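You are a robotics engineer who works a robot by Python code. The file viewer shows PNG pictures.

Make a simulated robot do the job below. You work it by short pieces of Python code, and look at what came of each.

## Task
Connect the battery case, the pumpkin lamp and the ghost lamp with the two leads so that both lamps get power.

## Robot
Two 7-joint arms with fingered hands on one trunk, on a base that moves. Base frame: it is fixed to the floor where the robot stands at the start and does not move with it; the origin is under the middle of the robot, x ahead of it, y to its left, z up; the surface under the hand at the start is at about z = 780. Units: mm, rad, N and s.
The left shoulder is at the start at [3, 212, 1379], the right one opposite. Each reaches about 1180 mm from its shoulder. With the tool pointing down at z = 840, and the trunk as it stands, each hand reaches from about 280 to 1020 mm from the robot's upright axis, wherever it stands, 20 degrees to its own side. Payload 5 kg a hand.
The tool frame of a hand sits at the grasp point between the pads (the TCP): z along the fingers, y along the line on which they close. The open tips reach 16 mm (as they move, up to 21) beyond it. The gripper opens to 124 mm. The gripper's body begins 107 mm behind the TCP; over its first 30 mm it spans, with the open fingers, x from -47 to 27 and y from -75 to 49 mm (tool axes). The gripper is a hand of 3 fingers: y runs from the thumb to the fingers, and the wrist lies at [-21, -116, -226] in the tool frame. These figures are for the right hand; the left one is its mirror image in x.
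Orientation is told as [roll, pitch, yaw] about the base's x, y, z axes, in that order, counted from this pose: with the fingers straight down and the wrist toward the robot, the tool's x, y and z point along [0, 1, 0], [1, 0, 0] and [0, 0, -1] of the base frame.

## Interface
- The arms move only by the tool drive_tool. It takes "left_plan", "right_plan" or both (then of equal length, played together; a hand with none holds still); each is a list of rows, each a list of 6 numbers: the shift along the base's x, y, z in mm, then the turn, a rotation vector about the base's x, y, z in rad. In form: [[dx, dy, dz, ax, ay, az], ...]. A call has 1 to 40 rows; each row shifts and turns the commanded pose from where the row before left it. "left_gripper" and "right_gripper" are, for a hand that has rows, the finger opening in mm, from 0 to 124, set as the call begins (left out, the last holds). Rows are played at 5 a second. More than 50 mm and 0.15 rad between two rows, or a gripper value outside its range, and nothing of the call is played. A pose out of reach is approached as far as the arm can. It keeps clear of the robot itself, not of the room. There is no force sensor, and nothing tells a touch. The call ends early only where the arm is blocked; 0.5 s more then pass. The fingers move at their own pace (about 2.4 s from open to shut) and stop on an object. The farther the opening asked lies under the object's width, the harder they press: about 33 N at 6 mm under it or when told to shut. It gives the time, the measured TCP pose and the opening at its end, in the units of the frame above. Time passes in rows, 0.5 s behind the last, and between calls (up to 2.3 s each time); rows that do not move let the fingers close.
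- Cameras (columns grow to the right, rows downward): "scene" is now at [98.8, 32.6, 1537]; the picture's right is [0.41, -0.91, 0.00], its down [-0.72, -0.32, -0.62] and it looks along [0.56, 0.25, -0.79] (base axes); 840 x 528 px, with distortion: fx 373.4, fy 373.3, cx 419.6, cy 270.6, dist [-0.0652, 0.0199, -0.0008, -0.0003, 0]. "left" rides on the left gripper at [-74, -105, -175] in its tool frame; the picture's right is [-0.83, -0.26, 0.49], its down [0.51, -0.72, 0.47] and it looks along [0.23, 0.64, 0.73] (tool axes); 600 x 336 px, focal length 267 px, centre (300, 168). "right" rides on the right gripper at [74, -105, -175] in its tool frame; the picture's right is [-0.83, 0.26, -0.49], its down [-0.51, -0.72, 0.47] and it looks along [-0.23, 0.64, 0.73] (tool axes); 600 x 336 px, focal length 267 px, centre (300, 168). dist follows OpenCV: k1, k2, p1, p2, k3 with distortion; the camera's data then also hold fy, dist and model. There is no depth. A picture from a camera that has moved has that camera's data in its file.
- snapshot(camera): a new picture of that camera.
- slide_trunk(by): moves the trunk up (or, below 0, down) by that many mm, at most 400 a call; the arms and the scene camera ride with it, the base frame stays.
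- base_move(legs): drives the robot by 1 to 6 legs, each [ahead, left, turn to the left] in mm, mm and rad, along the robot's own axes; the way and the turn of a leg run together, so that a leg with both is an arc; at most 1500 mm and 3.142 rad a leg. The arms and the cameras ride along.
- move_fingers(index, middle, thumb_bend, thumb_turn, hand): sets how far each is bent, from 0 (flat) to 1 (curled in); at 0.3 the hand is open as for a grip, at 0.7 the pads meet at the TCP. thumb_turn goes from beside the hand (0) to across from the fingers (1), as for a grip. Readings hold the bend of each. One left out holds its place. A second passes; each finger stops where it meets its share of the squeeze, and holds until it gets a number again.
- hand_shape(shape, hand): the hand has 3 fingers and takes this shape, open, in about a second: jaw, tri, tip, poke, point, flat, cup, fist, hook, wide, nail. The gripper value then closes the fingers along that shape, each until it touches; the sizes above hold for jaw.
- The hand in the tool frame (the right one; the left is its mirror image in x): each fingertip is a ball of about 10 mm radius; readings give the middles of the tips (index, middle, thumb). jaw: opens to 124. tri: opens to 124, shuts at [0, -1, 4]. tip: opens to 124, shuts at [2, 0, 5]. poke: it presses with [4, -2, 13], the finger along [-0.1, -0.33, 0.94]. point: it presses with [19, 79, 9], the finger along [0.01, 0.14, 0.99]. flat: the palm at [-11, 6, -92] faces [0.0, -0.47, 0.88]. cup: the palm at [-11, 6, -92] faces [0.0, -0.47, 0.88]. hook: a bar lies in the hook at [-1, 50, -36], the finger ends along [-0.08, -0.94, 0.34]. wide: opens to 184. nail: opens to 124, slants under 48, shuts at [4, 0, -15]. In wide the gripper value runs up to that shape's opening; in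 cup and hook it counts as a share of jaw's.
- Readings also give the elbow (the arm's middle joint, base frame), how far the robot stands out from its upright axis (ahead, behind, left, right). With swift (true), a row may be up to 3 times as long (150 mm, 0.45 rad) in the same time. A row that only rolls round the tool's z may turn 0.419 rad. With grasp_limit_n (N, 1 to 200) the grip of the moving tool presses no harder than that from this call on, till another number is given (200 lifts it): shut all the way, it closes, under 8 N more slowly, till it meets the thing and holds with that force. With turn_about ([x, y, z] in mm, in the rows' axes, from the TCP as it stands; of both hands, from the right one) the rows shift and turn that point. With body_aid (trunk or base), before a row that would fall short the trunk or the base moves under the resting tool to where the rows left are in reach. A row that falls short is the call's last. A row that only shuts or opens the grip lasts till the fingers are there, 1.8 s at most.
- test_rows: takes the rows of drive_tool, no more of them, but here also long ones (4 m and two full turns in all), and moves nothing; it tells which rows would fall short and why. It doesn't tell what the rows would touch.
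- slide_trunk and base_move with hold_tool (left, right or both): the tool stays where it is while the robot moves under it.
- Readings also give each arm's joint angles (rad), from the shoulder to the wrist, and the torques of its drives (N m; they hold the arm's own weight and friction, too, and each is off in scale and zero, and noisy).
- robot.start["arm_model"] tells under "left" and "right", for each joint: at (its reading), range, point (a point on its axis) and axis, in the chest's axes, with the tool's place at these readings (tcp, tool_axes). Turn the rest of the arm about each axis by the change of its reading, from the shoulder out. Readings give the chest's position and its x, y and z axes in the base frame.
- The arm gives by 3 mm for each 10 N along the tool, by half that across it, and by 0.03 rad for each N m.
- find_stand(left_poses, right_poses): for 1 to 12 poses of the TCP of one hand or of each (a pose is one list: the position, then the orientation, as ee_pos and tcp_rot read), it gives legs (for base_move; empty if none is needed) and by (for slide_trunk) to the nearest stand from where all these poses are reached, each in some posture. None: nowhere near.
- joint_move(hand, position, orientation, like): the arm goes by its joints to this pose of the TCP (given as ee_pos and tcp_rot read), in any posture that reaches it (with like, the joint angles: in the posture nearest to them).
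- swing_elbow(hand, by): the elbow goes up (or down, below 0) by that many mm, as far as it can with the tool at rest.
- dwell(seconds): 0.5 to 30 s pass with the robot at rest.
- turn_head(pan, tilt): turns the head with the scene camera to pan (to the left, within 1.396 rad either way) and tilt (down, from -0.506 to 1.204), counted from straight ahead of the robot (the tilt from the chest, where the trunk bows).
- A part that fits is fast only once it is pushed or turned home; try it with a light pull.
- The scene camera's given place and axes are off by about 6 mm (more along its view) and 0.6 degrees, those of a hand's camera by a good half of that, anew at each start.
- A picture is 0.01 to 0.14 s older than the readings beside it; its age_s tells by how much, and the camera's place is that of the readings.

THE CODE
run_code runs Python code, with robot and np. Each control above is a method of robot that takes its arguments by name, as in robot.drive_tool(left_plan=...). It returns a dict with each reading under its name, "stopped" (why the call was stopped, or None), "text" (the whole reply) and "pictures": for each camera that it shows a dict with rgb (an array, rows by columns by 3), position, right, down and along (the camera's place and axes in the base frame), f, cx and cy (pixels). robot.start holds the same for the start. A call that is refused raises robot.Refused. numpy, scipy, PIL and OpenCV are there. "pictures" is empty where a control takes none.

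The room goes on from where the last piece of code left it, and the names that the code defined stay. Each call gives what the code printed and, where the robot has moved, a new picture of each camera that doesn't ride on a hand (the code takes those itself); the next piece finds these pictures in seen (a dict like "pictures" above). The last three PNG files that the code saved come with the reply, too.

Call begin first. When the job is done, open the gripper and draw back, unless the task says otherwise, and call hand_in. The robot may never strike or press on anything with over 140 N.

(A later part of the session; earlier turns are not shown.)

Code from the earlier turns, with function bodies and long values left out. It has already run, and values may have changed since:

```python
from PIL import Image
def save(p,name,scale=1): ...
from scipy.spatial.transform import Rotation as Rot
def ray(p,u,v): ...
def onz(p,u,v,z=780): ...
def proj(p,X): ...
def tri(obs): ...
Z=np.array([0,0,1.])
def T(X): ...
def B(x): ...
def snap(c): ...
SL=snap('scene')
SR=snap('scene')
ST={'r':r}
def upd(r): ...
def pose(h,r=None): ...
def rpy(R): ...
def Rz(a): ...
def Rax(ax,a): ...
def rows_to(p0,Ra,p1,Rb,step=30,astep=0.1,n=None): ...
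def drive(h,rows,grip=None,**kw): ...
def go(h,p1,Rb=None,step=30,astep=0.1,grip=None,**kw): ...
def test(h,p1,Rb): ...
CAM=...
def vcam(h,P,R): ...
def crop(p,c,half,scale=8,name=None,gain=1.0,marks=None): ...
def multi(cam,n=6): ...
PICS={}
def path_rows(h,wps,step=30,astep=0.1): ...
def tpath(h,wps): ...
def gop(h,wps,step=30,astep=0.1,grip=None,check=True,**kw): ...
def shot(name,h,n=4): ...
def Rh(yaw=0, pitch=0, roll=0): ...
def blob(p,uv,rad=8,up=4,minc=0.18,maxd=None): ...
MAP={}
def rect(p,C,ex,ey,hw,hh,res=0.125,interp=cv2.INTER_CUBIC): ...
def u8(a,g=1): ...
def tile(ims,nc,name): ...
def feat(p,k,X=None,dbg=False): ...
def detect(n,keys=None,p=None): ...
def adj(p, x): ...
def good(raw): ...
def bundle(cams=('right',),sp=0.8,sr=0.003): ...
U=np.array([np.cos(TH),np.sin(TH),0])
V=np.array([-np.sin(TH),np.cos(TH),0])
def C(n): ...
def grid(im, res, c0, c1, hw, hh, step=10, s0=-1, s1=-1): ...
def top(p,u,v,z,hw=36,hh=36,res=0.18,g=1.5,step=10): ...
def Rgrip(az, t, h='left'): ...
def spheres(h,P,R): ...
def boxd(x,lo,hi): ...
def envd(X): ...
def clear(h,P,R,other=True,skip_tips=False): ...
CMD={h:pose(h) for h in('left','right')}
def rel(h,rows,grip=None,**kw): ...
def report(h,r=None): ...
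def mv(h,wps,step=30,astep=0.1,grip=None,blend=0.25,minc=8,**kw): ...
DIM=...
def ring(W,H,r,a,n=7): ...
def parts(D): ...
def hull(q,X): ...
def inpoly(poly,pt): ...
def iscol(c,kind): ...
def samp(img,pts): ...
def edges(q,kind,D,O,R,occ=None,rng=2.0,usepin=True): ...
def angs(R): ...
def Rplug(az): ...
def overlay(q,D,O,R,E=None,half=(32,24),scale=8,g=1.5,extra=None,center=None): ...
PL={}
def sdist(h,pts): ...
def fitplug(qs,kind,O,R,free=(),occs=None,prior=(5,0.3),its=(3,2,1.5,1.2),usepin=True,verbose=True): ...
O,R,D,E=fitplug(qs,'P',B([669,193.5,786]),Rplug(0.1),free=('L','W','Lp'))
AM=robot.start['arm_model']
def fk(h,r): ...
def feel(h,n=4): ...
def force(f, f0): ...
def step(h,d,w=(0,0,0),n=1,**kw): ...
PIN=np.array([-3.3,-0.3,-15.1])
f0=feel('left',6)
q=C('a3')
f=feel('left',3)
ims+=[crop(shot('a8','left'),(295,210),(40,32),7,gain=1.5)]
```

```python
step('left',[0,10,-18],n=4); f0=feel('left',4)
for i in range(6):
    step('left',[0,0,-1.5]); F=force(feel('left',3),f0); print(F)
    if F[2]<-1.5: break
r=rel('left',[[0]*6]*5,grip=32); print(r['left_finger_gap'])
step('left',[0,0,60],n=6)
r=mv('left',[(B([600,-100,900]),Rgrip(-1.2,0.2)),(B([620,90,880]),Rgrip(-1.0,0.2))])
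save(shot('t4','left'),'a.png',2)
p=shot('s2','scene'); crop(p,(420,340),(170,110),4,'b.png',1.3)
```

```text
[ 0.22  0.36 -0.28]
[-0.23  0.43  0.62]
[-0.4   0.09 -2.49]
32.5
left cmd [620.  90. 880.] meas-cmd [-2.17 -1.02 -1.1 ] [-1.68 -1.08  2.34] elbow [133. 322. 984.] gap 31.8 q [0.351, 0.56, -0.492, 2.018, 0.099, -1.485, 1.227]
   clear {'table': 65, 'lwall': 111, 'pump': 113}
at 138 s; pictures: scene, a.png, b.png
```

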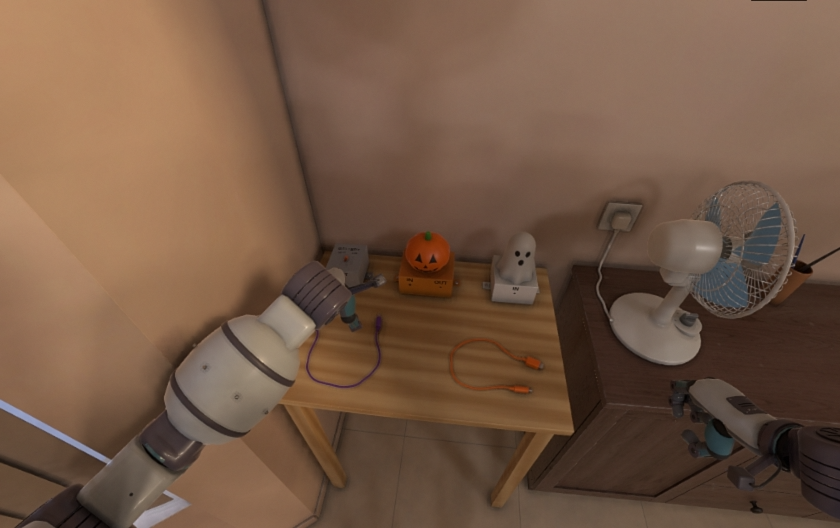

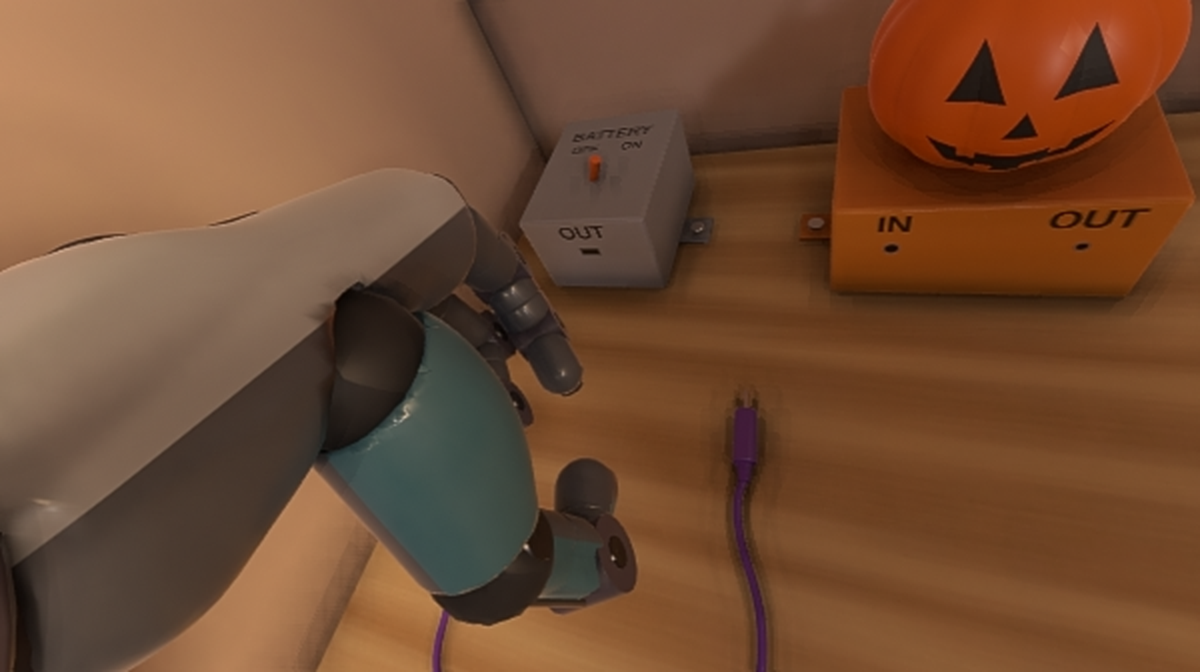

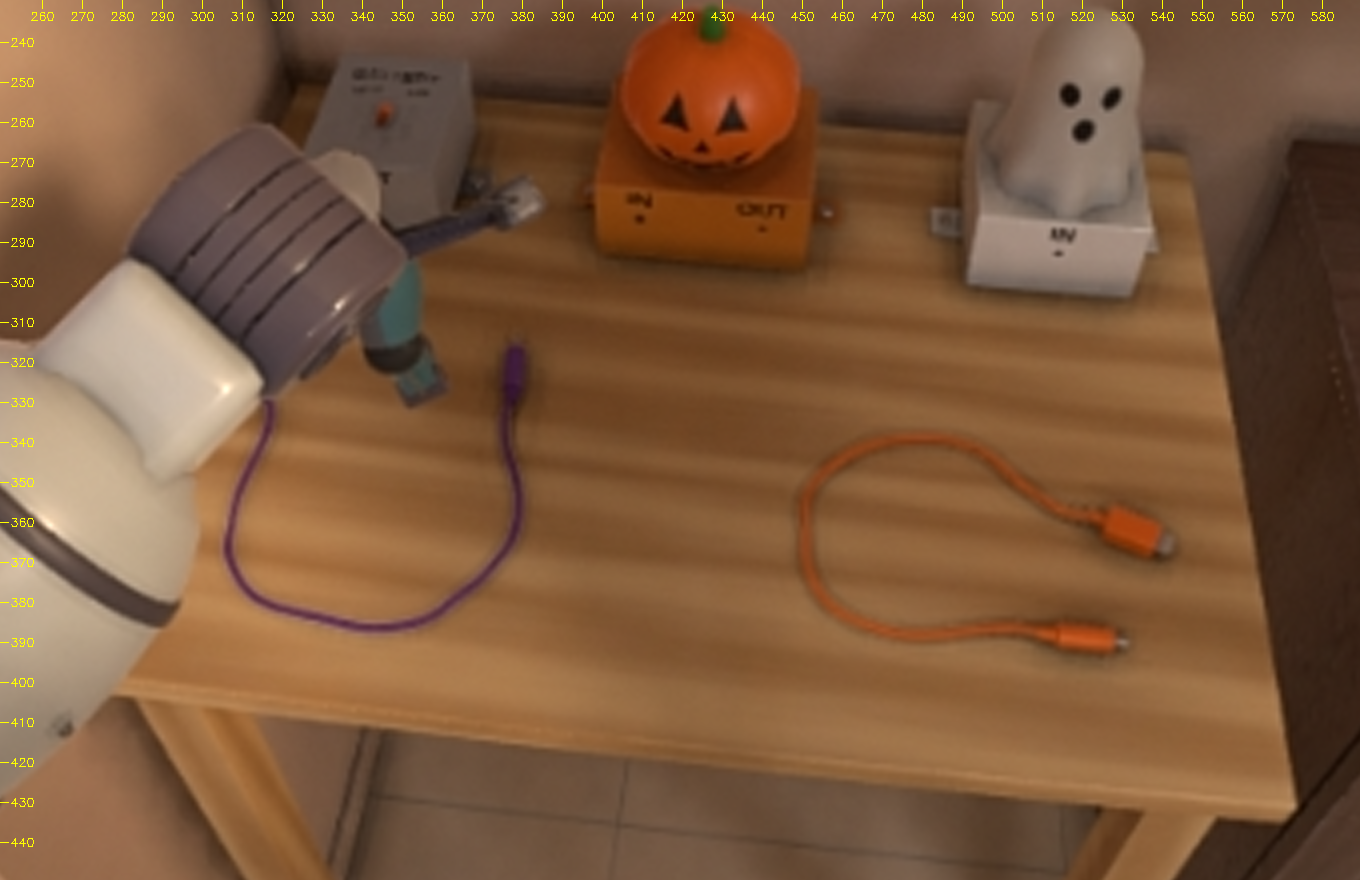

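```python
# wall corner (vertical edge) from two scene pictures taken at different base places
def plane_line(p,a,b):
    o,d1=ray(p,*a);_,d2=ray(p,*b);n=np.cross(d1,d2);return o,n/np.linalg.norm(n)
o1,n1=plane_line(SL,(417,20),(418,400)); o2,n2=plane_line(PICS['s2'],(0,50),(200,330))
print(n1,n2)
for n in ['s2']:
    print('floor corner',T(onz(PICS[n],322,500,0)),T(onz(PICS[n],328,484,90)))
o,d=ray(SL,417.5,200); print('corner ray',T(o),T(d),[T(o+d*(281-T(o)[1])/T(d)[1]),T(o+d*(300-T(o)[1])/T(d)[1])])
def wallgap(h='left',r=None):
    r=r or ST['r']; P,R=pose(h,r); w=spheres(h,P,R)[0][16]; e=np.array(r[h+'_elbow'])
    Y=np.array([w+(e-w)*f for f in (0,0.15,0.3,0.45,0.6,0.8,1)]); ro=np.array([62,55,72,72,55,50,60])
    return {k:round(float((d-ro).min())) for k,d in sorted(envd(Y).items(),key=lambda kv:(kv[1]-ro).min())[:2]}
print(wallgap())
_rep=report
def report(h,r=None): _rep(h,r); print('   forearm',wallgap(h))
TILT=0.35
def grasp_pose(O,R,t,back=18.5,z=815):
    az=angs(R)[0]; Rg=Rax(Rplug(az)[:,0],-0.02)@Rgrip(az,t); c=O-back*Rplug(az)[:,0]; c[2]=z
    return c-Rg@np.array([-3.7,-1.0,-15.1]),Rg
P,Rg=grasp_pose(*PL['P1'],TILT)
print('thumb/index height',[(P+Rg@np.array(x))[2] for x in ([-4.2,20,-15],[-2.3,-20,-15])])
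r=mv('left',[(B([640,40,870]),Rgrip(-0.5,0.3)),(P,Rg)],grip=20,minc=5)
p=shot('p1','left'); q=C('p1'); save(p,'b.png',2)
Image.fromarray(overlay(q,DIM['P'],*PL['P1'],half=(55,45),scale=8)).save('a.png')
```

```text
[-0.89  0.45  0.  ] [-0.97  0.26  0.  ]
floor corner [404.39 276.21   0.  ] [440.6  246.57  90.  ]
corner ray [  95.59   50.68 1563.4 ] [ 0.69  0.6  -0.4 ] [array([ 359.78,  281.  , 1409.49]), array([ 381.58,  300.  , 1396.79])]
{'lwall': 14, 'table': 215}
thumb/index height [np.float64(814.6575241300732), np.float64(814.8060952604646)]
left cmd [666.99  43.11 799.53] meas-cmd [-0.43  0.1  -0.13] [3.74 2.45 0.79] elbow [186. 101. 933.] gap 19.0 q [0.424, 0.066, -0.452, 1.571, -0.538, -1.841, 2.059]
   forearm {'table': 124, 'pump': 148}
   clear {'table': 24, 'pump': 93, 'pbox': 95}
at 141 s; pictures: scene, b.png, a.png
```

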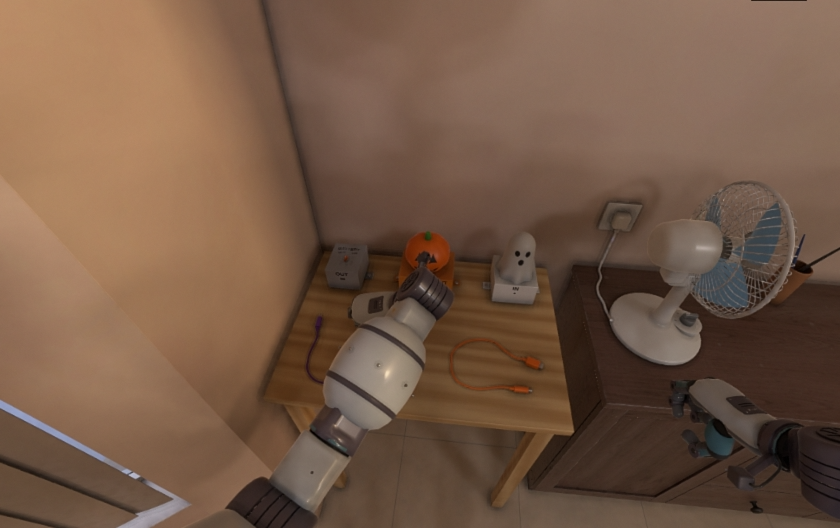

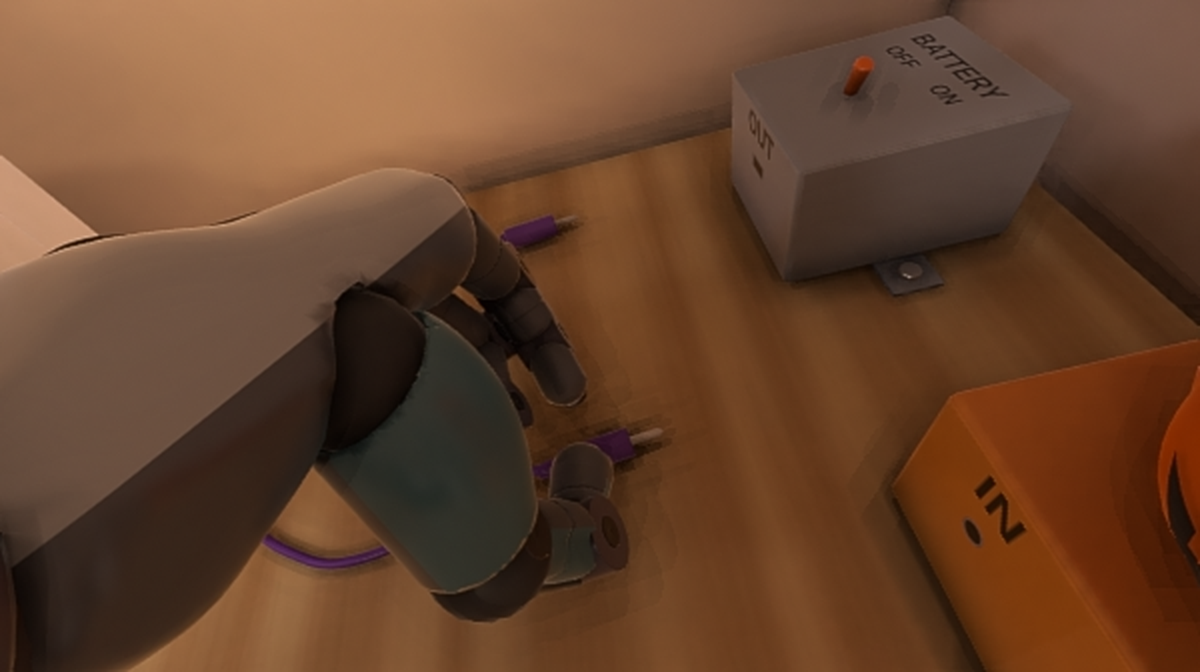

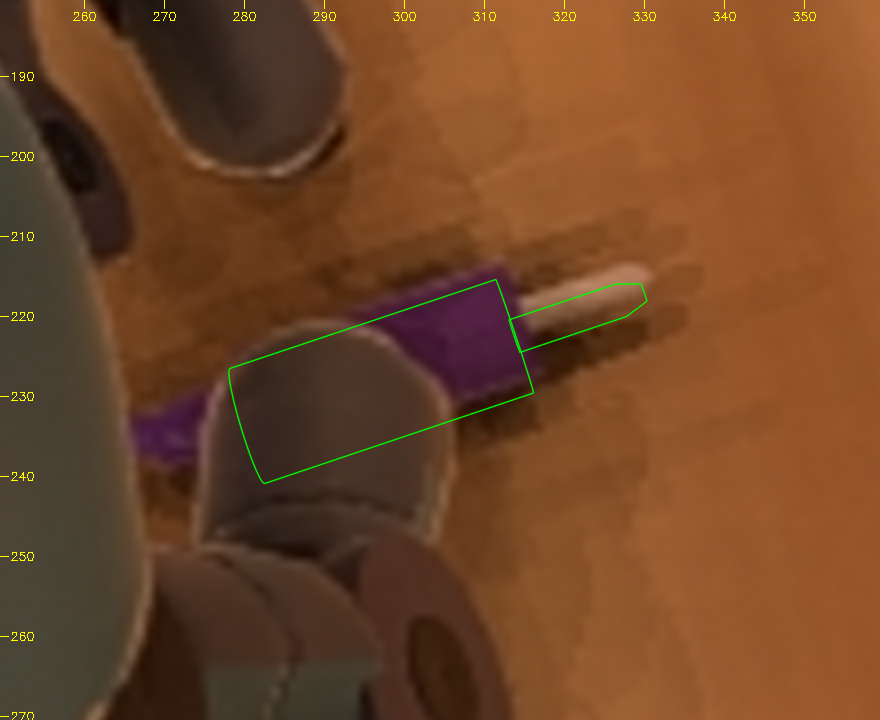

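```python
PINC=np.array([-3.7,-1.0,-15.1])
def pinch(h='left'): return CMD[h][0]+CMD[h][1]@PINC
def own(n,c=(297,212)): return crop(shot(n,'left'),c,(40,30),7,gain=1.6)
def touchdown(z0=794.0):
    dz=z0-pinch()[2]; step('left',[0,0,dz],n=max(1,int(abs(dz)/5)+1)); f0=feel('left',6)
    for i in range(9):
        step('left',[0,0,-1.0]); f=feel('left',4); F=force(f,f0)
        print('pinch z %.1f'%pinch()[2],'F',F,f['tips'][[0,2]].ravel())
        if F[2]<-2.3: break
    return f0
step('left',[0,1,0])
f0=touchdown()
ims=[own('p2')]
r=rel('left',[[0]*6]*1,grip=0,grasp_limit_n=5); r=upd(robot.dwell(seconds=1.5))
f=feel('left',3); print('gap',f['gap'],f['tips'][[0,2]].ravel(),force(f,f0)); ims+=[own('p3')]
r=rel('left',[[0]*6]*3,grip=0,grasp_limit_n=12)
step('left',[0,0,24],n=3)
f=feel('left',3); print('gap',f['gap'],f['tips'][[0,2]].ravel(),force(f,f0)); ims+=[own('p4')]
tile(ims,2,'a.png')
```

```text
pinch z 793.0 F [-0.04 -0.05 -0.27] [ -4.7  20.9 -14.7  -2.9 -20.  -15.6]
pinch z 792.0 F [ 0.28  0.16 -0.47] [ -4.7  20.9 -14.7  -2.9 -20.  -15.6]
pinch z 791.0 F [ 0.25  0.22 -0.31] [ -4.7   20.9  -14.7   -3.12 -20.53 -16.88]
pinch z 790.0 F [-0.18 -0.06 -2.13] [ -4.7   20.9  -14.7   -3.1  -20.55 -16.52]
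pinch z 789.0 F [-0.32 -1.6  -4.44] [ -4.7  20.9 -14.7  -2.5 -20.7 -17.3]
gap 6.2 [ -6.3  11.  -14.5  -2.6 -15.4 -17.8] [ 0.03  1.19 -3.99]
gap 4.5 [ -5.8  10.9 -14.   -3.4 -15.6 -16.4] [ 0.24  0.37 -0.51]
at 167 s; pictures: scene, a.png
```

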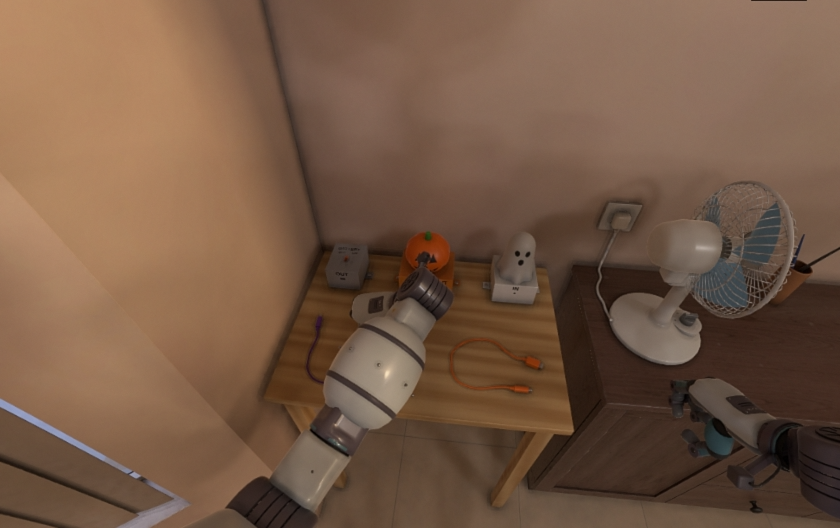

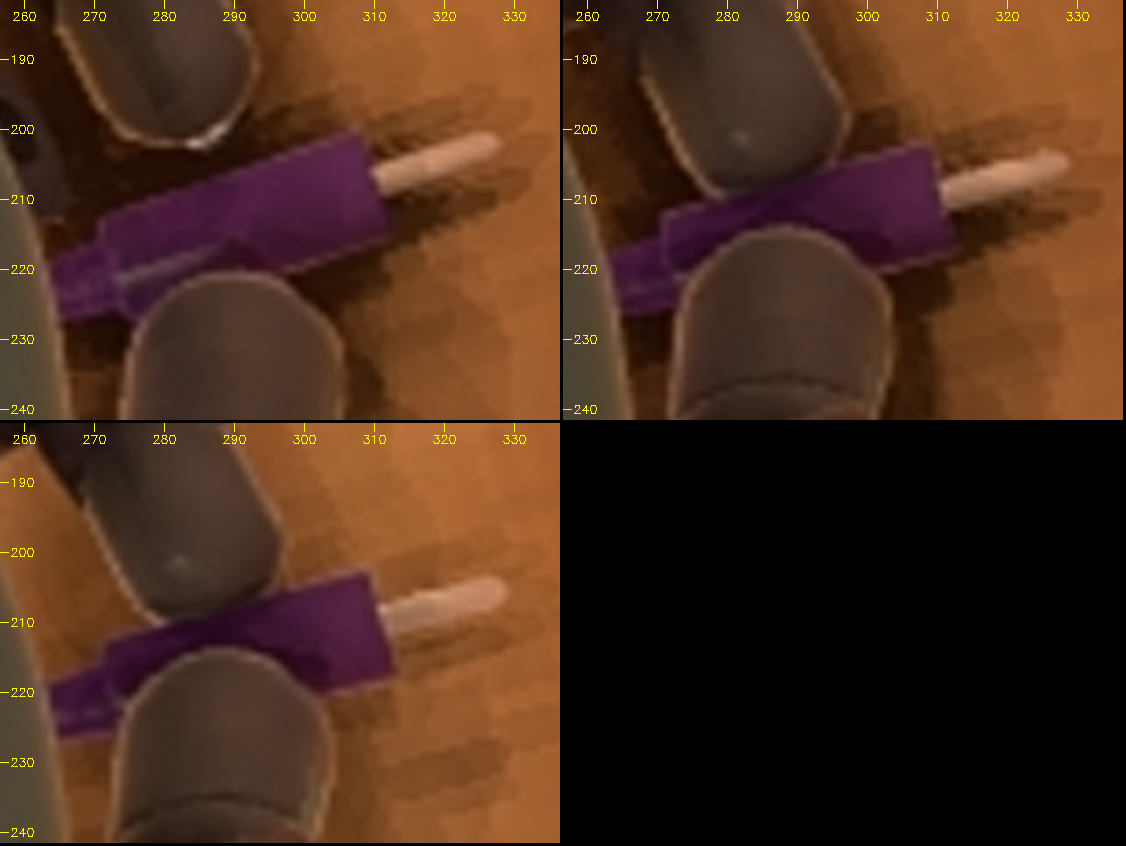

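```python
r=rel('left',[[0]*6]*3,grip=0,grasp_limit_n=25)
f=feel('left',2); print('gap',f['gap'],f['tips'][[0,2]].ravel()); ims=[own('p5')]
# rough plug pose in the tool frame: axis height 4 mm under the ball centres
def plug_in_tool(n,kind,zoff=-4.0):
    p=PICS[n]; q=C(n); az=angs(np.stack([-p['R'][:,0],p['R'][:,1],p['R'][:,2]],1))[0]
    pc=p['P']+p['R']@PINC; Rp=Rplug(az); O=pc+18.5*Rp[:,0]+zoff*Z-1.0*Rp[:,1]
    O,R,D,E=fitplug([q],kind,O,Rp,prior=(np.array([5,5,0.3]),np.array([0.01,0.01,0.3])))
    return p['R'].T@(O-p['P']),p['R'].T@R,overlay(q,D,O,R,E,half=(40,30),scale=7,center=(297,212))
Ot,Rt_,im=plug_in_tool('p5','P'); ims.append(im); print(Ot,Rt_[:,0]); HELD=(Ot,Rt_)
def hold_pose(k,dist,kind,held=None,dv=0,dz=0):
    # tool pose that puts the plug's tip dist mm before socket k, on its axis
    Ot,Rt_=held or HELD; R=Rplug(0)@Rt_.T
    return MAP[k]-U*(dist+DIM[kind]['Lp'])+dv*V+dz*Z-R@Ot,R
P,R=hold_pose('pout',60,'P'); print(T(P),T(R[:,2]),clear('left',*hold_pose('pout',-14,'P')))
r=mv('left',[(CMD['left'][0]+15*Z,None),(P,R)],step=15,astep=0.05,minc=5)
ims.append(own('p6')); tile(ims,2,'a.png'); save(PICS['p6'],'b.png',2)
```

```text
gap 3.6 [ -7.    9.8 -14.3  -3.4 -15.6 -16.4]
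P front [685.46  41.63 809.04] tip [699.65  42.19 809.04] az,el,roll(deg) [2.28 0.03 0.  ] n [84] rms 0.32 sd [0.13 0.31 0.53] [0.06 0.57 0.46] {}
Traceback (most recent call last):
  File "code37", line 10, in <module>
    Ot,Rt_,im=plug_in_tool('p5','P'); ims.append(im); print(Ot,Rt_[:,0]); HELD=(Ot,Rt_)
              ~~~~~~~~~~~~^^^^^^^^^^
  File "code37", line 9, in plug_in_tool
    return p['R'].T@(O-p['P']),p['R'].T@R,overlay(q,D,O,R,E,half=(40,30),scale=7,center=(297,212))
                                          ~~~~~~~^^^^^^^^^^^^^^^^^^^^^^^^^^^^^^^^^^^^^^^^^^^^^^^^^
  File "code27", line 72, in overlay
    for e in E or []: cv2.circle(o,tuple(tf(e[1])[0].round().astype(int).tolist()),1,(0,255,255),-1)
                                         ~~^^^^^^
  File "code27", line 70, in <lambda>
    tf=lambda uv:((np.atleast_2d(uv)-[x0,y0]+0.5)*scale-0.5)
                   ~~~~~~~~~~~~~^^^^
ValueError: setting an array element with a sequence. The requested array has an inhomogeneous shape after 1 dimensions. The detected shape was (4,) + inhomogeneous part.
at 169 s; pictures: scene
```

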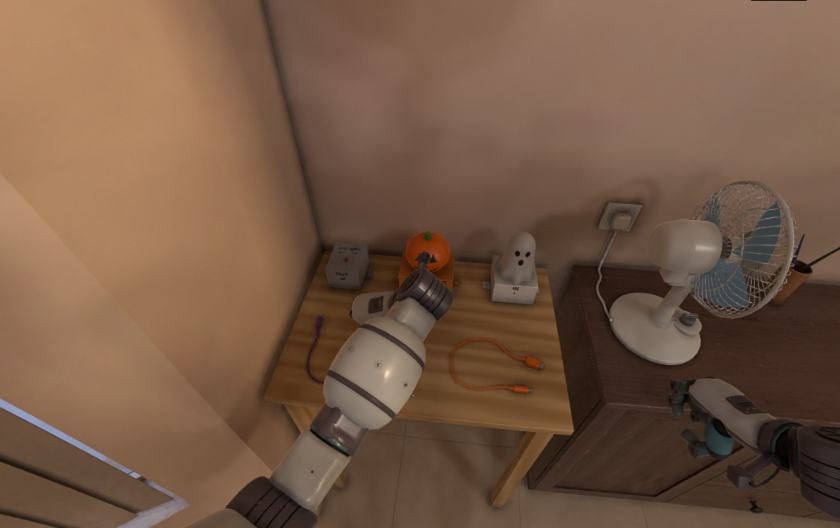

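```python
def fingers_occ(q,p_hold,rad=10.5):
    # outlines of the holder's thumb and index tips in picture q
    P,R=p_hold['P'],p_hold['R']; tips=np.array(p_hold['rd']['left_fingertips']); out=[]
    sph=np.array([[np.cos(a)*np.cos(b),np.sin(a)*np.cos(b),np.sin(b)] for a in np.linspace(0,6.28,16) for b in np.linspace(-1.4,1.4,9)])
    for i,dv in ((0,np.array([0,20,-11.])),(2,np.array([0,-22,-9.]))):
        c=[tips[i],tips[i]+dv]; X=np.vstack([P+(x+sph*r_)@R.T for x,r_ in zip(c,(rad-1,rad+2))]); out.append(hull(q,X))
    return out
def plug_in_tool(n,kind,zoff=-4.0):
    p=PICS[n]; q=C(n); az=angs(np.stack([-p['R'][:,0],p['R'][:,1],p['R'][:,2]],1))[0]
    pc=p['P']+p['R']@PINC; Rp=Rplug(az); O=pc+18.5*Rp[:,0]+zoff*Z-1.0*Rp[:,1]
    oc=fingers_occ(q,p)[1:]
    O,R,D,E=fitplug([q],kind,O,Rp,prior=(np.array([5,5,0.3]),np.array([0.01,0.01,0.3])),occs=[oc])
    return p['R'].T@(O-p['P']),p['R'].T@R,overlay(q,D,O,R,E[0],half=(40,30),scale=7,center=(297,212),extra=oc)
Ot,Rt_,im=plug_in_tool('p5','P'); ims.append(im); print(Ot,Rt_[:,0]); HELD=(Ot,Rt_)
def hold_pose(k,dist,kind,held=None,dv=0,dz=0):
    Ot,Rt_=held or HELD; R=Rplug(0)@Rt_.T
    return MAP[k]-U*(dist+DIM[kind]['Lp'])+dv*V+dz*Z-R@Ot,R
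P,R=hold_pose('pout',60,'P'); print(T(P),T(R[:,2]),clear('left',*hold_pose('pout',-14,'P')))
r=mv('left',[(CMD['left'][0]+15*Z,None),(P,R)],step=15,astep=0.05,minc=5)
ims.append(own('p6')); tile(ims,2,'a.png'); save(PICS['p6'],'b.png',2)
```

```text
P front [685.46  41.63 809.04] tip [699.65  42.19 809.04] az,el,roll(deg) [2.28 0.03 0.  ] n [84] rms 0.32 sd [0.13 0.31 0.53] [0.06 0.57 0.46] {}
[-20.49  -5.01  -4.45] [-0.94 -0.07  0.34]
[ 682.16 -100.07  809.08] [ 0.34  0.01 -0.94] {'pbox': 9, 'pump': 22, 'table': 34}
left cmd [ 682.16 -100.07  809.08] meas-cmd [ 2.15 -1.08  1.62] [6.78 3.02 1.78] elbow [252.  54. 965.] gap 3.5 q [0.588, -0.024, -0.714, 1.388, -0.431, -1.946, 2.253]
   forearm {'table': 142, 'ghost': 149}
   clear {'table': 23, 'pbox': 82, 'pump': 92}
at 171 s; pictures: scene, a.png, b.png
```

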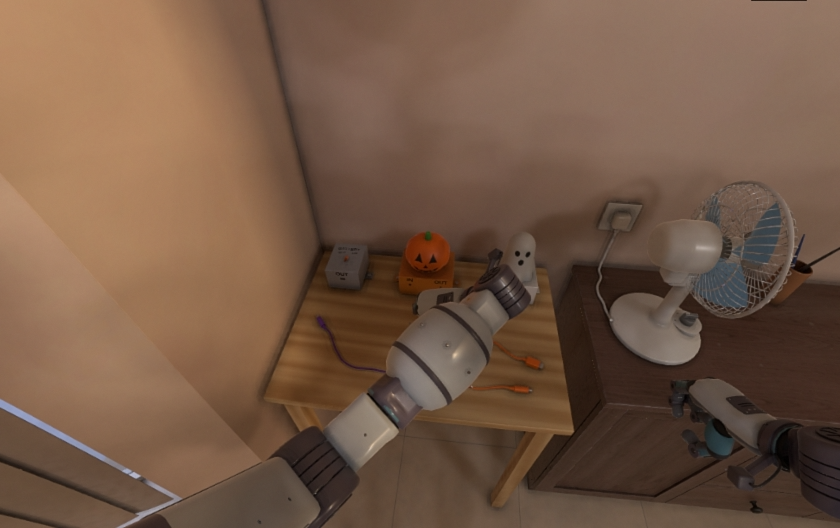

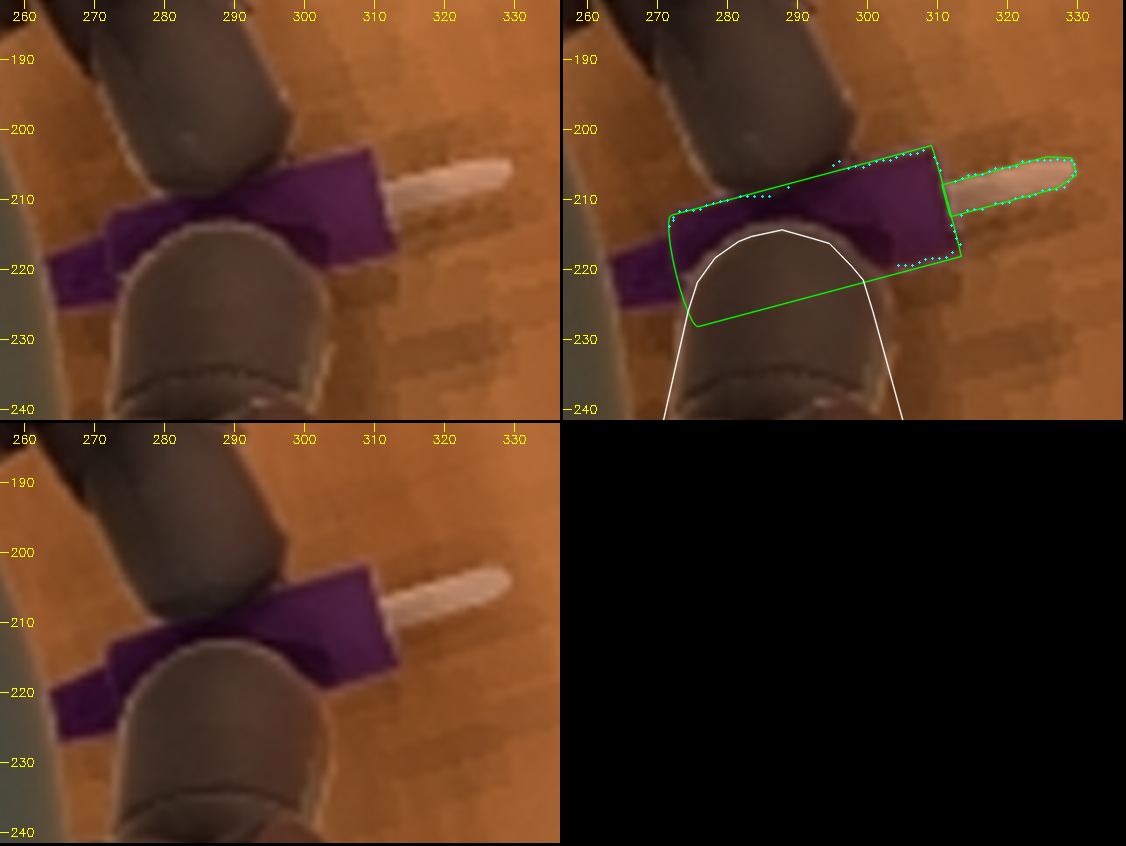

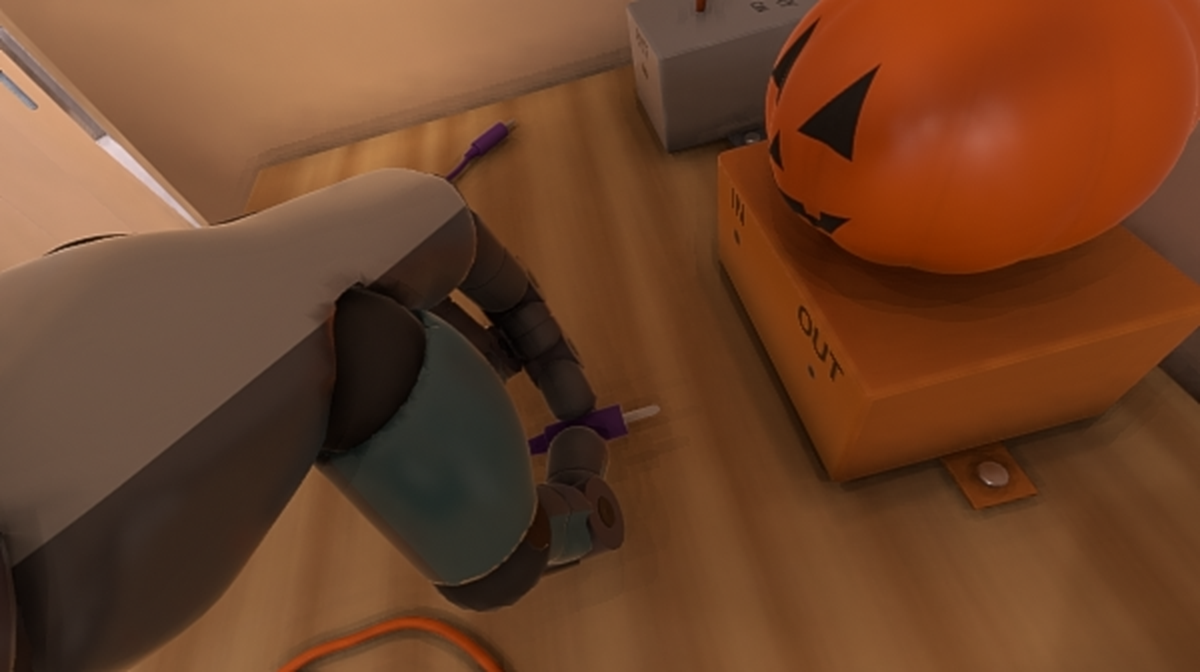

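```python
def seg_clear(o,x,Y,ro):
    d=x-o;L=np.linalg.norm(d);d=d/L; t=np.clip((Y-o)@d,0,L); return (np.linalg.norm(Y-o-t[:,None]*d,axis=1)-ro).min()
def vis_px(uv): 
    x,y=uv; return (25<x<265 and 25<y<315) or (25<x<575 and 25<y<62)
def find_view(k,kind,dists=(60,12,-14),N=40000,seed=0,elbowL=None,minenv=22,minoth=30,ntop=8,extra=None):
    rng=np.random.default_rng(seed); S=MAP[k]; holds=[hold_pose(k,d,kind) for d in dists]
    e=np.array(ST['r']['left_elbow']) if elbowL is None else elbowL
    Ys=[];ros=[]
    for P,R in holds:
        Y,ro=spheres('left',P,R); w=Y[16]
        Ys.append(np.vstack([Y]+[w+(e-w)*f for f in (0.15,0.3,0.45,0.6,0.8,1)])); ros.append(np.r_[ro,55,72,72,55,50,60])
    Yall=np.vstack(Ys);rall=np.concatenate(ros)
    down=S-vcam('left',*holds[1])['position']; down/=np.linalg.norm(down); out=[]
    for i in range(N):
        yaw,pit,rol=rng.uniform(-0.2,1.7),rng.uniform(-0.2,1.0),rng.uniform(-0.3,0.9)
        R=Rh(yaw,pit,rol); cam=S+B([-rng.uniform(70,330),-rng.uniform(60,340),rng.uniform(40,260)]); P=cam-R@CAM['right']['p']
        c=vcam('right',P,R); dep=(S-cam)@c['along']
        if dep<60: continue
        pts=[S,S+18*Z,S-U*(dists[0]+25),S-U*(dists[1]+20)]
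        if not all(vis_px(x) for x in proj(c,pts)): continue
        X,r=spheres('right',P,R)
        ce=min((d-r).min() for d in envd(X).values())
        if ce<minenv: continue
        co=(np.linalg.norm(X[:,None]-Yall[None],axis=2)-r[:,None]-rall[None]).min()
        if co<minoth: continue
        v1=min(seg_clear(cam,S-U*(dists[1]+12),Ys[1],ros[1]),seg_clear(cam,S,Ys[1],ros[1]))
        if v1<2: continue
        d=(S-cam)/np.linalg.norm(S-cam)
        if d@U<0.27: continue
        s1=np.linalg.norm(proj(c,S+down)-proj(c,S))
        out.append((s1,T(P),(yaw,pit,rol),T(cam),ce,co,v1,d@U,P,R))
    out.sort(key=lambda o:-o[0])
    for o in out[:ntop]: print('px/mm %.2f'%o[0],'P',o[1].round(),'ypr',np.round(o[2],2),'cam',o[3].round(),'env %.0f oth %.0f vis %.0f graze %.2f'%o[4:8])
    print(len(out)); return out
VW=find_view('pout','P',N=60000)
```

```text
0
at 171 s; pictures: none, as the robot has not moved
```

```python
def find_view(k,kind,dists=(60,12,-14),N=40000,seed=0,elbowL=None,minenv=20,minoth=25,ntop=8,graze=0.2,seen=8,minvis=0):
    rng=np.random.default_rng(seed); S=MAP[k]; holds=[hold_pose(k,d,kind) for d in dists]
    e=np.array(ST['r']['left_elbow']) if elbowL is None else elbowL
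    Ys=[];ros=[]
    for P,R in holds:
        Y,ro=spheres('left',P,R); w=Y[16]
        Ys.append(np.vstack([Y]+[w+(e-w)*f for f in (0.15,0.3,0.45,0.6,0.8,1)])); ros.append(np.r_[ro,55,72,72,55,50,60])
    Yall=np.vstack(Ys);rall=np.concatenate(ros)
    down=S-vcam('left',*holds[1])['position']; down/=np.linalg.norm(down); out=[]; cnt=np.zeros(5,int)
    while cnt[0]<N:
        cam=S+B([-rng.uniform(50,380),-rng.uniform(60,420),rng.uniform(20,280)]); cnt[0]+=1
        d=(S-cam)/np.linalg.norm(S-cam)
        if d@U<graze: continue
        v1=min(seg_clear(cam,S-U*(dists[1]+seen),Ys[1],ros[1]),seg_clear(cam,S,Ys[1],ros[1]))
        if v1<minvis: continue
        cnt[1]+=1
        for j in range(12):
            yaw,pit,rol=rng.uniform(-0.3,2.2),rng.uniform(-0.4,1.0),rng.uniform(-0.4,1.1)
            R=Rh(yaw,pit,rol); P=cam-R@CAM['right']['p']; c=vcam('right',P,R)
            if (S-cam)@c['along']<60: continue
            if not all(vis_px(x) for x in proj(c,[S,S+18*Z,S-U*(dists[0]+25)])): continue
            cnt[2]+=1
            X,r=spheres('right',P,R); ce=min((dd-r).min() for dd in envd(X).values())
            if ce<minenv: continue
            cnt[3]+=1
            co=(np.linalg.norm(X[:,None]-Yall[None],axis=2)-r[:,None]-rall[None]).min()
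            if co<minoth: continue
            cnt[4]+=1
            out.append((np.linalg.norm(proj(c,S+down)-proj(c,S)),T(P),(yaw,pit,rol),T(cam),ce,co,v1,d@U,P,R))
    out.sort(key=lambda o:-o[0]); print(cnt)
    for o in out[:ntop]: print('px/mm %.2f'%o[0],'P',o[1].round(),'ypr',np.round(o[2],2),'cam',o[3].round(),'env %.0f oth %.0f vis %.0f graze %.2f'%o[4:8])
    return out
VW=find_view('pout','P',N=12000,ntop=14)
```

```text
[12000  1880  3024   210     7]
px/mm 0.48 P [ 493. -283.  861.] ypr [-0.15  0.01  0.38] cam [ 398. -268. 1056.] env 85 oth 46 vis 0 graze 0.80
px/mm 0.46 P [ 484. -232.  859.] ypr [-0.17 -0.03  0.64] cam [ 398. -268. 1056.] env 82 oth 38 vis 0 graze 0.80
px/mm 0.44 P [ 568. -243.  898.] ypr [-0.27  0.5   0.86] cam [ 413. -266. 1047.] env 117 oth 37 vis 0 graze 0.79
px/mm 0.34 P [ 801. -187. 1066.] ypr [2.15 0.76 0.67] cam [ 677. -364. 1085.] env 47 oth 30 vis 7 graze 0.25
px/mm 0.30 P [ 838. -216. 1031.] ypr [1.63 0.81 0.2 ] cam [ 665. -337. 1082.] env 56 oth 26 vis 2 graze 0.30
px/mm 0.29 P [ 850. -191. 1034.] ypr [1.75 0.77 0.34] cam [ 689. -329. 1079.] env 67 oth 37 vis 8 graze 0.24
px/mm 0.27 P [ 854. -207. 1013.] ypr [1.63 0.71 0.22] cam [ 690. -333. 1078.] env 45 oth 36 vis 8 graze 0.24
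at 171 s; pictures: none, as the robot has not moved
```

```python
def find_view2(k,kind,dist=60,N=8000,seed=0,minenv=20,minoth=25,ntop=8,seen=12,minvis=0,more=(),need=True):
    rng=np.random.default_rng(seed); S=MAP[k]; holds=[hold_pose(k,d,kind) for d in (dist,)+tuple(more)]
    e=np.array(ST['r']['left_elbow']); Ys=[];ros=[]
    for P,R in holds:
        Y,ro=spheres('left',P,R); w=Y[16]
        Ys.append(np.vstack([Y]+[w+(e-w)*f for f in (0.15,0.3,0.45,0.6,0.8,1)])); ros.append(np.r_[ro,55,72,72,55,50,60])
    Yall=np.vstack(Ys);rall=np.concatenate(ros); Tp=S-U*dist
    down=Tp-vcam('left',*holds[0])['position']; down/=np.linalg.norm(down); out=[]; cnt=np.zeros(5,int)
    while cnt[0]<N:
        cam=Tp+B([-rng.uniform(-20,330),-rng.uniform(100,420),rng.uniform(20,260)]); cnt[0]+=1
        v1=seg_clear(cam,Tp-U*seen,Ys[0],ros[0])
        if v1<minvis or (need and seg_clear(cam,S,Ys[0],ros[0])<5): continue
        cnt[1]+=1
        for j in range(25):
            yaw,pit,rol=rng.uniform(-0.3,2.2),rng.uniform(-0.4,1.0),rng.uniform(-0.4,1.1)
            R=Rh(yaw,pit,rol); P=cam-R@CAM['right']['p']; c=vcam('right',P,R)
            if (Tp-cam)@c['along']<60: continue
            if not all(vis_px(x) for x in proj(c,[Tp,Tp-U*30]+([S,S+18*Z] if need else []))): continue
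            cnt[2]+=1
            X,r=spheres('right',P,R); ce=min((dd-r).min() for dd in envd(X).values())
            if ce<minenv: continue
            cnt[3]+=1
            co=(np.linalg.norm(X[:,None]-Yall[None],axis=2)-r[:,None]-rall[None]).min()
            if co<minoth: continue
            cnt[4]+=1; d=(S-cam)/np.linalg.norm(S-cam)
            dd=proj(c,Tp+down)-proj(c,Tp); ax=proj(c,Tp+U)-proj(c,Tp); ax/=np.linalg.norm(ax)
            out.append((abs(dd[0]*ax[1]-dd[1]*ax[0]),T(P),(yaw,pit,rol),T(cam),ce,co,v1,d@U,P,R))
    out.sort(key=lambda o:-o[0]); print(cnt)
    for o in out[:ntop]: print('px/mm %.2f'%o[0],'P',o[1].round(),'ypr',np.round(o[2],2),'cam',o[3].round(),'env %.0f oth %.0f vis %.0f graze %.2f'%o[4:8])
    return out
VW=find_view2('pout','P',60,N=8000,ntop=12)
VW2=find_view2('pout','P',60,N=4000,ntop=8,need=False)
```

```text
[8000 2349 7230  394   98]
px/mm 0.74 P [ 786. -150.  999.] ypr [2.13 0.34 0.98] cam [ 722. -357.  985.] env 29 oth 25 vis 12 graze 0.17
px/mm 0.65 P [ 759. -159. 1025.] ypr [2.15 0.33 0.97] cam [ 699. -367. 1014.] env 33 oth 32 vis 11 graze 0.23
px/mm 0.56 P [ 765. -143. 1022.] ypr [2.17 0.4  0.88] cam [ 696. -348. 1026.] env 56 oth 30 vis 11 graze 0.24
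px/mm 0.53 P [ 837. -198. 1039.] ypr [2.16 0.75 0.81] cam [ 716. -378. 1035.] env 21 oth 58 vis 12 graze 0.17
px/mm 0.51 P [ 798. -165. 1022.] ypr [2.04 0.27 0.84] cam [ 734. -372. 1038.] env 34 oth 64 vis 12 graze 0.12
px/mm 0.49 P [ 798. -181. 1024.] ypr [1.93 0.42 0.79] cam [ 699. -373. 1041.] env 21 oth 61 vis 11 graze 0.21
px/mm 0.49 P [ 775. -177. 1027.] ypr [2.06 0.35 0.83] cam [ 701. -381. 1042.] env 23 oth 42 vis 11 graze 0.20
px/mm 0.48 P [ 838. -201. 1011.] ypr [2.01 0.8  0.61] cam [ 697. -365. 1028.] env 37 oth 38 vis 11 graze 0.23
px/mm 0.47 P [ 798. -133.  967.] ypr [1.8  0.27 0.68] cam [ 705. -323. 1015.] env 34 oth 27 vis 11 graze 0.23
px/mm 0.45 P [ 846. -155.  977.] ypr [2.01 0.69 0.54] cam [ 717. -325. 1017.] env 37 oth 29 vis 12 graze 0.19
px/mm 0.45 P [ 783. -188. 1004.] ypr [2.16 0.37 0.77] cam [ 718. -393. 1033.] env 21 oth 28 vis 12 graze 0.16
px/mm 0.44 P [ 769. -178. 1027.] ypr [2.   0.68 0.71] cam [ 641. -353. 1038.] env 44 oth 31 vis 6 graze 0.37
[4000 1162 5470  397   68]
px/mm 0.65 P [ 759. -159. 1025.] ypr [2.15 0.33 0.97] cam [ 699. -367. 1014.] env 33 oth 32 vis 11 graze 0.23
px/mm 0.56 P [ 765. -143. 1022.] ypr [2.17 0.4  0.88] cam [ 696. -348. 1026.] env 56 oth 30 vis 11 graze 0.24
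px/mm 0.49 P [ 798. -181. 1024.] ypr [1.93 0.42 0.79] cam [ 699. -373. 1041.] env 21 oth 61 vis 11 graze 0.21
px/mm 0.48 P [ 838. -201. 1011.] ypr [2.01 0.8  0.61] cam [ 697. -365. 1028.] env 37 oth 38 vis 11 graze 0.23
px/mm 0.47 P [ 648. -351.  810.] ypr [ 1.58 -0.21 -0.26] cam [ 614. -405. 1018.] env 30 oth 58 vis 2 graze 0.41
px/mm 0.47 P [ 779. -163. 1010.] ypr [1.8  0.15 0.8 ] cam [ 707. -365. 1042.] env 35 oth 45 vis 11 graze 0.19
px/mm 0.45 P [ 846. -155.  977.] ypr [2.01 0.69 0.54] cam [ 717. -325. 1017.] env 37 oth 29 vis 12 graze 0.19
px/mm 0.45 P [ 783. -188. 1004.] ypr [2.16 0.37 0.77] cam [ 718. -393. 1033.] env 21 oth 28 vis 12 graze 0.16
at 171 s; pictures: none, as the robot has not moved
```

```python
def camR(h):
    c=CAM[h]; Cm=np.stack([c['r'],c['d'],c['a']],1); u_,_,vt=np.linalg.svd(Cm); return u_@vt
CR=camR('right')
def look(cam,target,px,roll,h='right'):
    d=(target-cam)/np.linalg.norm(target-cam); dc=np.array([(px[0]-300)/267.3,(px[1]-168)/267.3,1]); dc/=np.linalg.norm(dc); dt=camR(h)@dc
    def frame(a,up): b=np.cross(a,up); b/=np.linalg.norm(b); return np.stack([a,b,np.cross(a,b)],1)
    R=Rax(d,roll)@frame(d,Z)@frame(dt,np.array([0,0,-1.])).T
    return cam-R@CAM[h]['p'],R
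def fkq(h,q):
    m=AM[h]; q=np.array(q)-np.array(m['at']); Rc=np.eye(3);tc=np.zeros(3); ax=[];pt=[]
    for i in range(7):
        a=Rc@np.array(m['axis'][i]);p=Rc@np.array(m['point'][i])+tc; ax.append(a);pt.append(p)
        Ri=Rax(a,q[i]); Rc=Ri@Rc; tc=Ri@(tc-p)+p
    Ch=np.array(ST['r']['chest axes']).T; cp=np.array(ST['r']['chest position'])
    ax=np.array(ax)@Ch.T; pt=np.array(pt)@Ch.T+cp
    return cp+Ch@(Rc@np.array(m['tcp'])+tc),Ch@Rc@np.array(m['tool_axes']).T,ax,pt
def ik(h,P,R,q0):
    q=np.array(q0,float); lim=np.array(AM[h]['range'])
    for it in range(40):
        p,Rm,ax,pt=fkq(h,q); e=np.r_[(P-p)/400,Rot.from_matrix(R@Rm.T).as_rotvec()]
        if np.linalg.norm(e)<2e-3: return q,pt
        J=np.vstack([np.cross(ax,p-pt).T/400,ax.T]); dq=J.T@np.linalg.solve(J@J.T+0.003*np.eye(6),e); dq*=min(1,0.4/np.abs(dq).max())
        q=np.clip(q+dq,lim[:,0]+0.05,lim[:,1]-0.05)
    return None,None
def arm_pts(w,e): return np.array([w+(e-w)*f for f in (0.15,0.3,0.45,0.6,0.8,1)]),np.array([55,72,72,55,50,60.])
def find_view3(k,kind,dist=12,more=(60,-14),N=6000,seed=0,minenv=15,minoth=25,ntop=10,seen=12,minvis=0,graze=0.25,eL=None):
    rng=np.random.default_rng(seed); S=MAP[k]; holds=[hold_pose(k,d,kind) for d in (dist,)+tuple(more)]
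    e=np.array(ST['r']['left_elbow']) if eL is None else eL; Ys=[];ros=[]
    for P,R in holds:
        Y,ro=spheres('left',P,R); a,b=arm_pts(Y[16],e); Ys.append(np.vstack([Y,a])); ros.append(np.r_[ro,b])
    Yall=np.vstack(Ys);rall=np.concatenate(ros); Tp=S-U*dist
    down=Tp-vcam('left',*holds[0])['position']; down/=np.linalg.norm(down); out=[]; cnt=np.zeros(6,int)
    while cnt[0]<N:
        cam=S+B([-rng.uniform(60,330),-rng.uniform(120,420),rng.uniform(-5,120)]); cnt[0]+=1
        d=(S-cam)/np.linalg.norm(S-cam)
        if d@U<graze: continue
        v1=seg_clear(cam,Tp-U*seen,Ys[0],ros[0])
        if v1<minvis: continue
        cnt[1]+=1
        for j in range(20):
            px=(rng.uniform(40,255),rng.uniform(35,300)); P,R=look(cam,S-20*U,px,rng.uniform(-np.pi,np.pi)); c=vcam('right',P,R)
            X,r=spheres('right',P,R)
            if (X[:,2]-r).min()<780+minenv: continue
            if not all(vis_px(x) for x in proj(c,[S-U*70,S,S+18*Z])): continue
            cnt[2]+=1
            ce=min((dd-r).min() for dd in envd(X).values())
            if ce<minenv: continue
            cnt[3]+=1
            co=(np.linalg.norm(X[:,None]-Yall[None],axis=2)-r[:,None]-rall[None]).min()
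            if co<minoth: continue
            cnt[4]+=1
            dd=proj(c,Tp+down)-proj(c,Tp); ax=proj(c,Tp+U)-proj(c,Tp); ax/=np.linalg.norm(ax)
            out.append([abs(dd[0]*ax[1]-dd[1]*ax[0]),P,R,cam,ce,co,v1,d@U,px])
    out.sort(key=lambda o:-o[0]); res=[]
    for o in out[:250]:
        q,pt=ik('right',o[1],o[2],[0.4,0.9,-0.8,1.9,0,-0.7,1.0])
        if q is None: continue
        a,b=arm_pts(spheres('right',o[1],o[2])[0][16],pt[3]); ca=min((dd-b).min() for dd in envd(a).values())
        if ca<25: continue
        res.append(o+[q])
        print('px/mm %.2f'%o[0],'P',T(o[1]).round(),'z',T(o[2][:,2]),'x',T(o[2][:,0]),'cam',T(o[3]).round(),'env %.0f oth %.0f vis %.0f graze %.2f'%tuple(o[4:8]),np.round(o[8]),'arm %.0f'%ca,q)
        if len(res)>=ntop: break
    print(cnt); return res
VW=find_view3('pout','P',N=6000)
```

```text
px/mm 0.83 P [ 650. -182.  854.] z [ 0.62  0.78 -0.02] x [ 0.23 -0.21 -0.95] cam [ 635. -396.  821.] env 16 oth 25 vis 2 graze 0.43 [206. 262.] arm 38 [ 0.39  0.49 -0.43  1.44 -1.22  1.19 -0.23]
px/mm 0.82 P [ 615. -192.  858.] z [0.58 0.81 0.11] x [ 0.44 -0.19 -0.88] cam [ 616. -406.  823.] env 18 oth 41 vis 1 graze 0.46 [166. 258.] arm 67 [ 0.27  0.44 -0.29  1.51 -1.3   1.26 -0.43]
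px/mm 0.82 P [ 556. -249.  909.] z [0.47 0.77 0.42] x [ 0.62  0.06 -0.78] cam [ 584. -447.  825.] env 23 oth 51 vis 0 graze 0.48 [ 76. 184.] arm 68 [ 1.16  0.93 -1.97  1.52 -2.81 -1.08  1.45]
px/mm 0.76 P [ 604. -250.  925.] z [0.46 0.64 0.62] x [ 0.82 -0.03 -0.58] cam [ 619. -445.  830.] env 16 oth 37 vis 1 graze 0.41 [160.  97.] arm 61 [ 0.92  0.9  -1.63  1.44 -2.81 -1.05  1.2 ]
px/mm 0.71 P [ 638. -226.  908.] z [0.54 0.62 0.57] x [ 0.81 -0.2  -0.55] cam [ 624. -428.  832.] env 16 oth 35 vis 1 graze 0.42 [211. 118.] arm 64 [ 0.83  0.86 -1.48  1.47 -2.81 -0.82  1.14]
px/mm 0.62 P [ 652. -298.  921.] z [0.86 0.41 0.3 ] x [ 0.36 -0.08 -0.93] cam [ 564. -471.  824.] env 20 oth 45 vis 0 graze 0.50 [218. 123.] arm 100 [ 0.65  0.98 -1.22  1.61 -2.76 -0.71  1.71]
px/mm 0.61 P [ 612. -304.  917.] z [0.77 0.57 0.28] x [ 0.37 -0.03 -0.93] cam [ 558. -492.  823.] env 20 oth 64 vis 0 graze 0.49 [180. 158.] arm 118 [ 0.1   0.38  0.02  1.58 -1.1   1.26 -0.4 ]
px/mm 0.57 P [ 600. -283.  865.] z [0.73 0.66 0.17] x [ 0.44 -0.26 -0.86] cam [ 558. -492.  823.] env 18 oth 100 vis 0 graze 0.49 [208. 215.] arm 124 [ 0.1   0.51 -0.15  1.61 -1.22  1.12 -0.5 ]
[6000  774 3594  549    8    0]
at 171 s; pictures: none, as the robot has not moved
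```

```python
s2=PICS['s2']; t3=C('t3'); a1=C('a1')
X,res=tri([(t3,447/2,322/2),(s2,605,404)]); print('cab front corner',T(X),res); zc=X[2]
X,res=tri([(t3,631/2,109/2),(a1,722/2,78/2),(s2,572,265)]); print('cab back corner',T(X),res)
for uv in [(610,325),(625,350),(660,364),(695,350),(702,330),(635,296)]: print('fan base',T(onz(s2,*uv,zc+10)))
S1=PICS['s1']
# fan motor and cage from the two base places
Sa=seen['scene']; 
X,res=tri([(s2,684,246),(SR,355,250)]); print('motor?',T(X),res)
X,res=tri([(s2,748,183),(SR,360,196)]); print('cage top?',T(X),res)
X,res=tri([(t3,628/2,199/2),(a1,1037/2,169/2),(s2,611,321)]); print('cord at base',T(X),res)
X,res=tri([(t3,255/2,335/2),(s2,572,429)]); print('table FR',T(X),res)
for z in (1000,1050,1100): print(z,T(onz(s2,650,245,z)),T(onz(s2,735,317,z-100)))
```

```text
cab front corner [ 507.11 -472.47  790.5 ] [array([-1.9,  1. ]), array([ 0.5, -1. ])]
cab back corner [ 930.11 -475.08  790.87] [array([-1.9,  0.1]), array([-1.7,  1.5]), array([ 2.5, -0.9])]
fan base [ 710.85 -523.44  800.5 ]
fan base [ 640.45 -542.7   800.5 ]
fan base [ 610.22 -615.15  800.5 ]
fan base [ 657.52 -712.84  800.5 ]
fan base [ 719.65 -753.69  800.5 ]
fan base [ 815.53 -613.69  800.5 ]
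motor? [ 299.81 -256.78 1400.  ] [array([1.9, 3.6]), array([-2.5, -1.3])]
cage top? [ 206.61 -188.36 1497.08] [array([-1. ,  7.3]), array([-2. , -3.3])]
cord at base [ 713.56 -524.4   816.8 ] [array([-1. , -0.3]), array([-1.5,  2.9]), array([ 1.6, -0.8])]
table FR [ 452.1  -400.16  765.64] [array([ 1.3, -1. ]), array([-0.1,  0.8])]
1000 [ 789.26 -558.82 1000.  ] [ 684.79 -759.81  900.  ]
1050 [ 728.27 -518.46 1050.  ] [ 641.34 -710.14  950.  ]
1100 [ 667.29 -478.11 1100.  ] [ 597.89 -660.47 1000.  ]
at 171 s; pictures: none, as the robot has not moved
```

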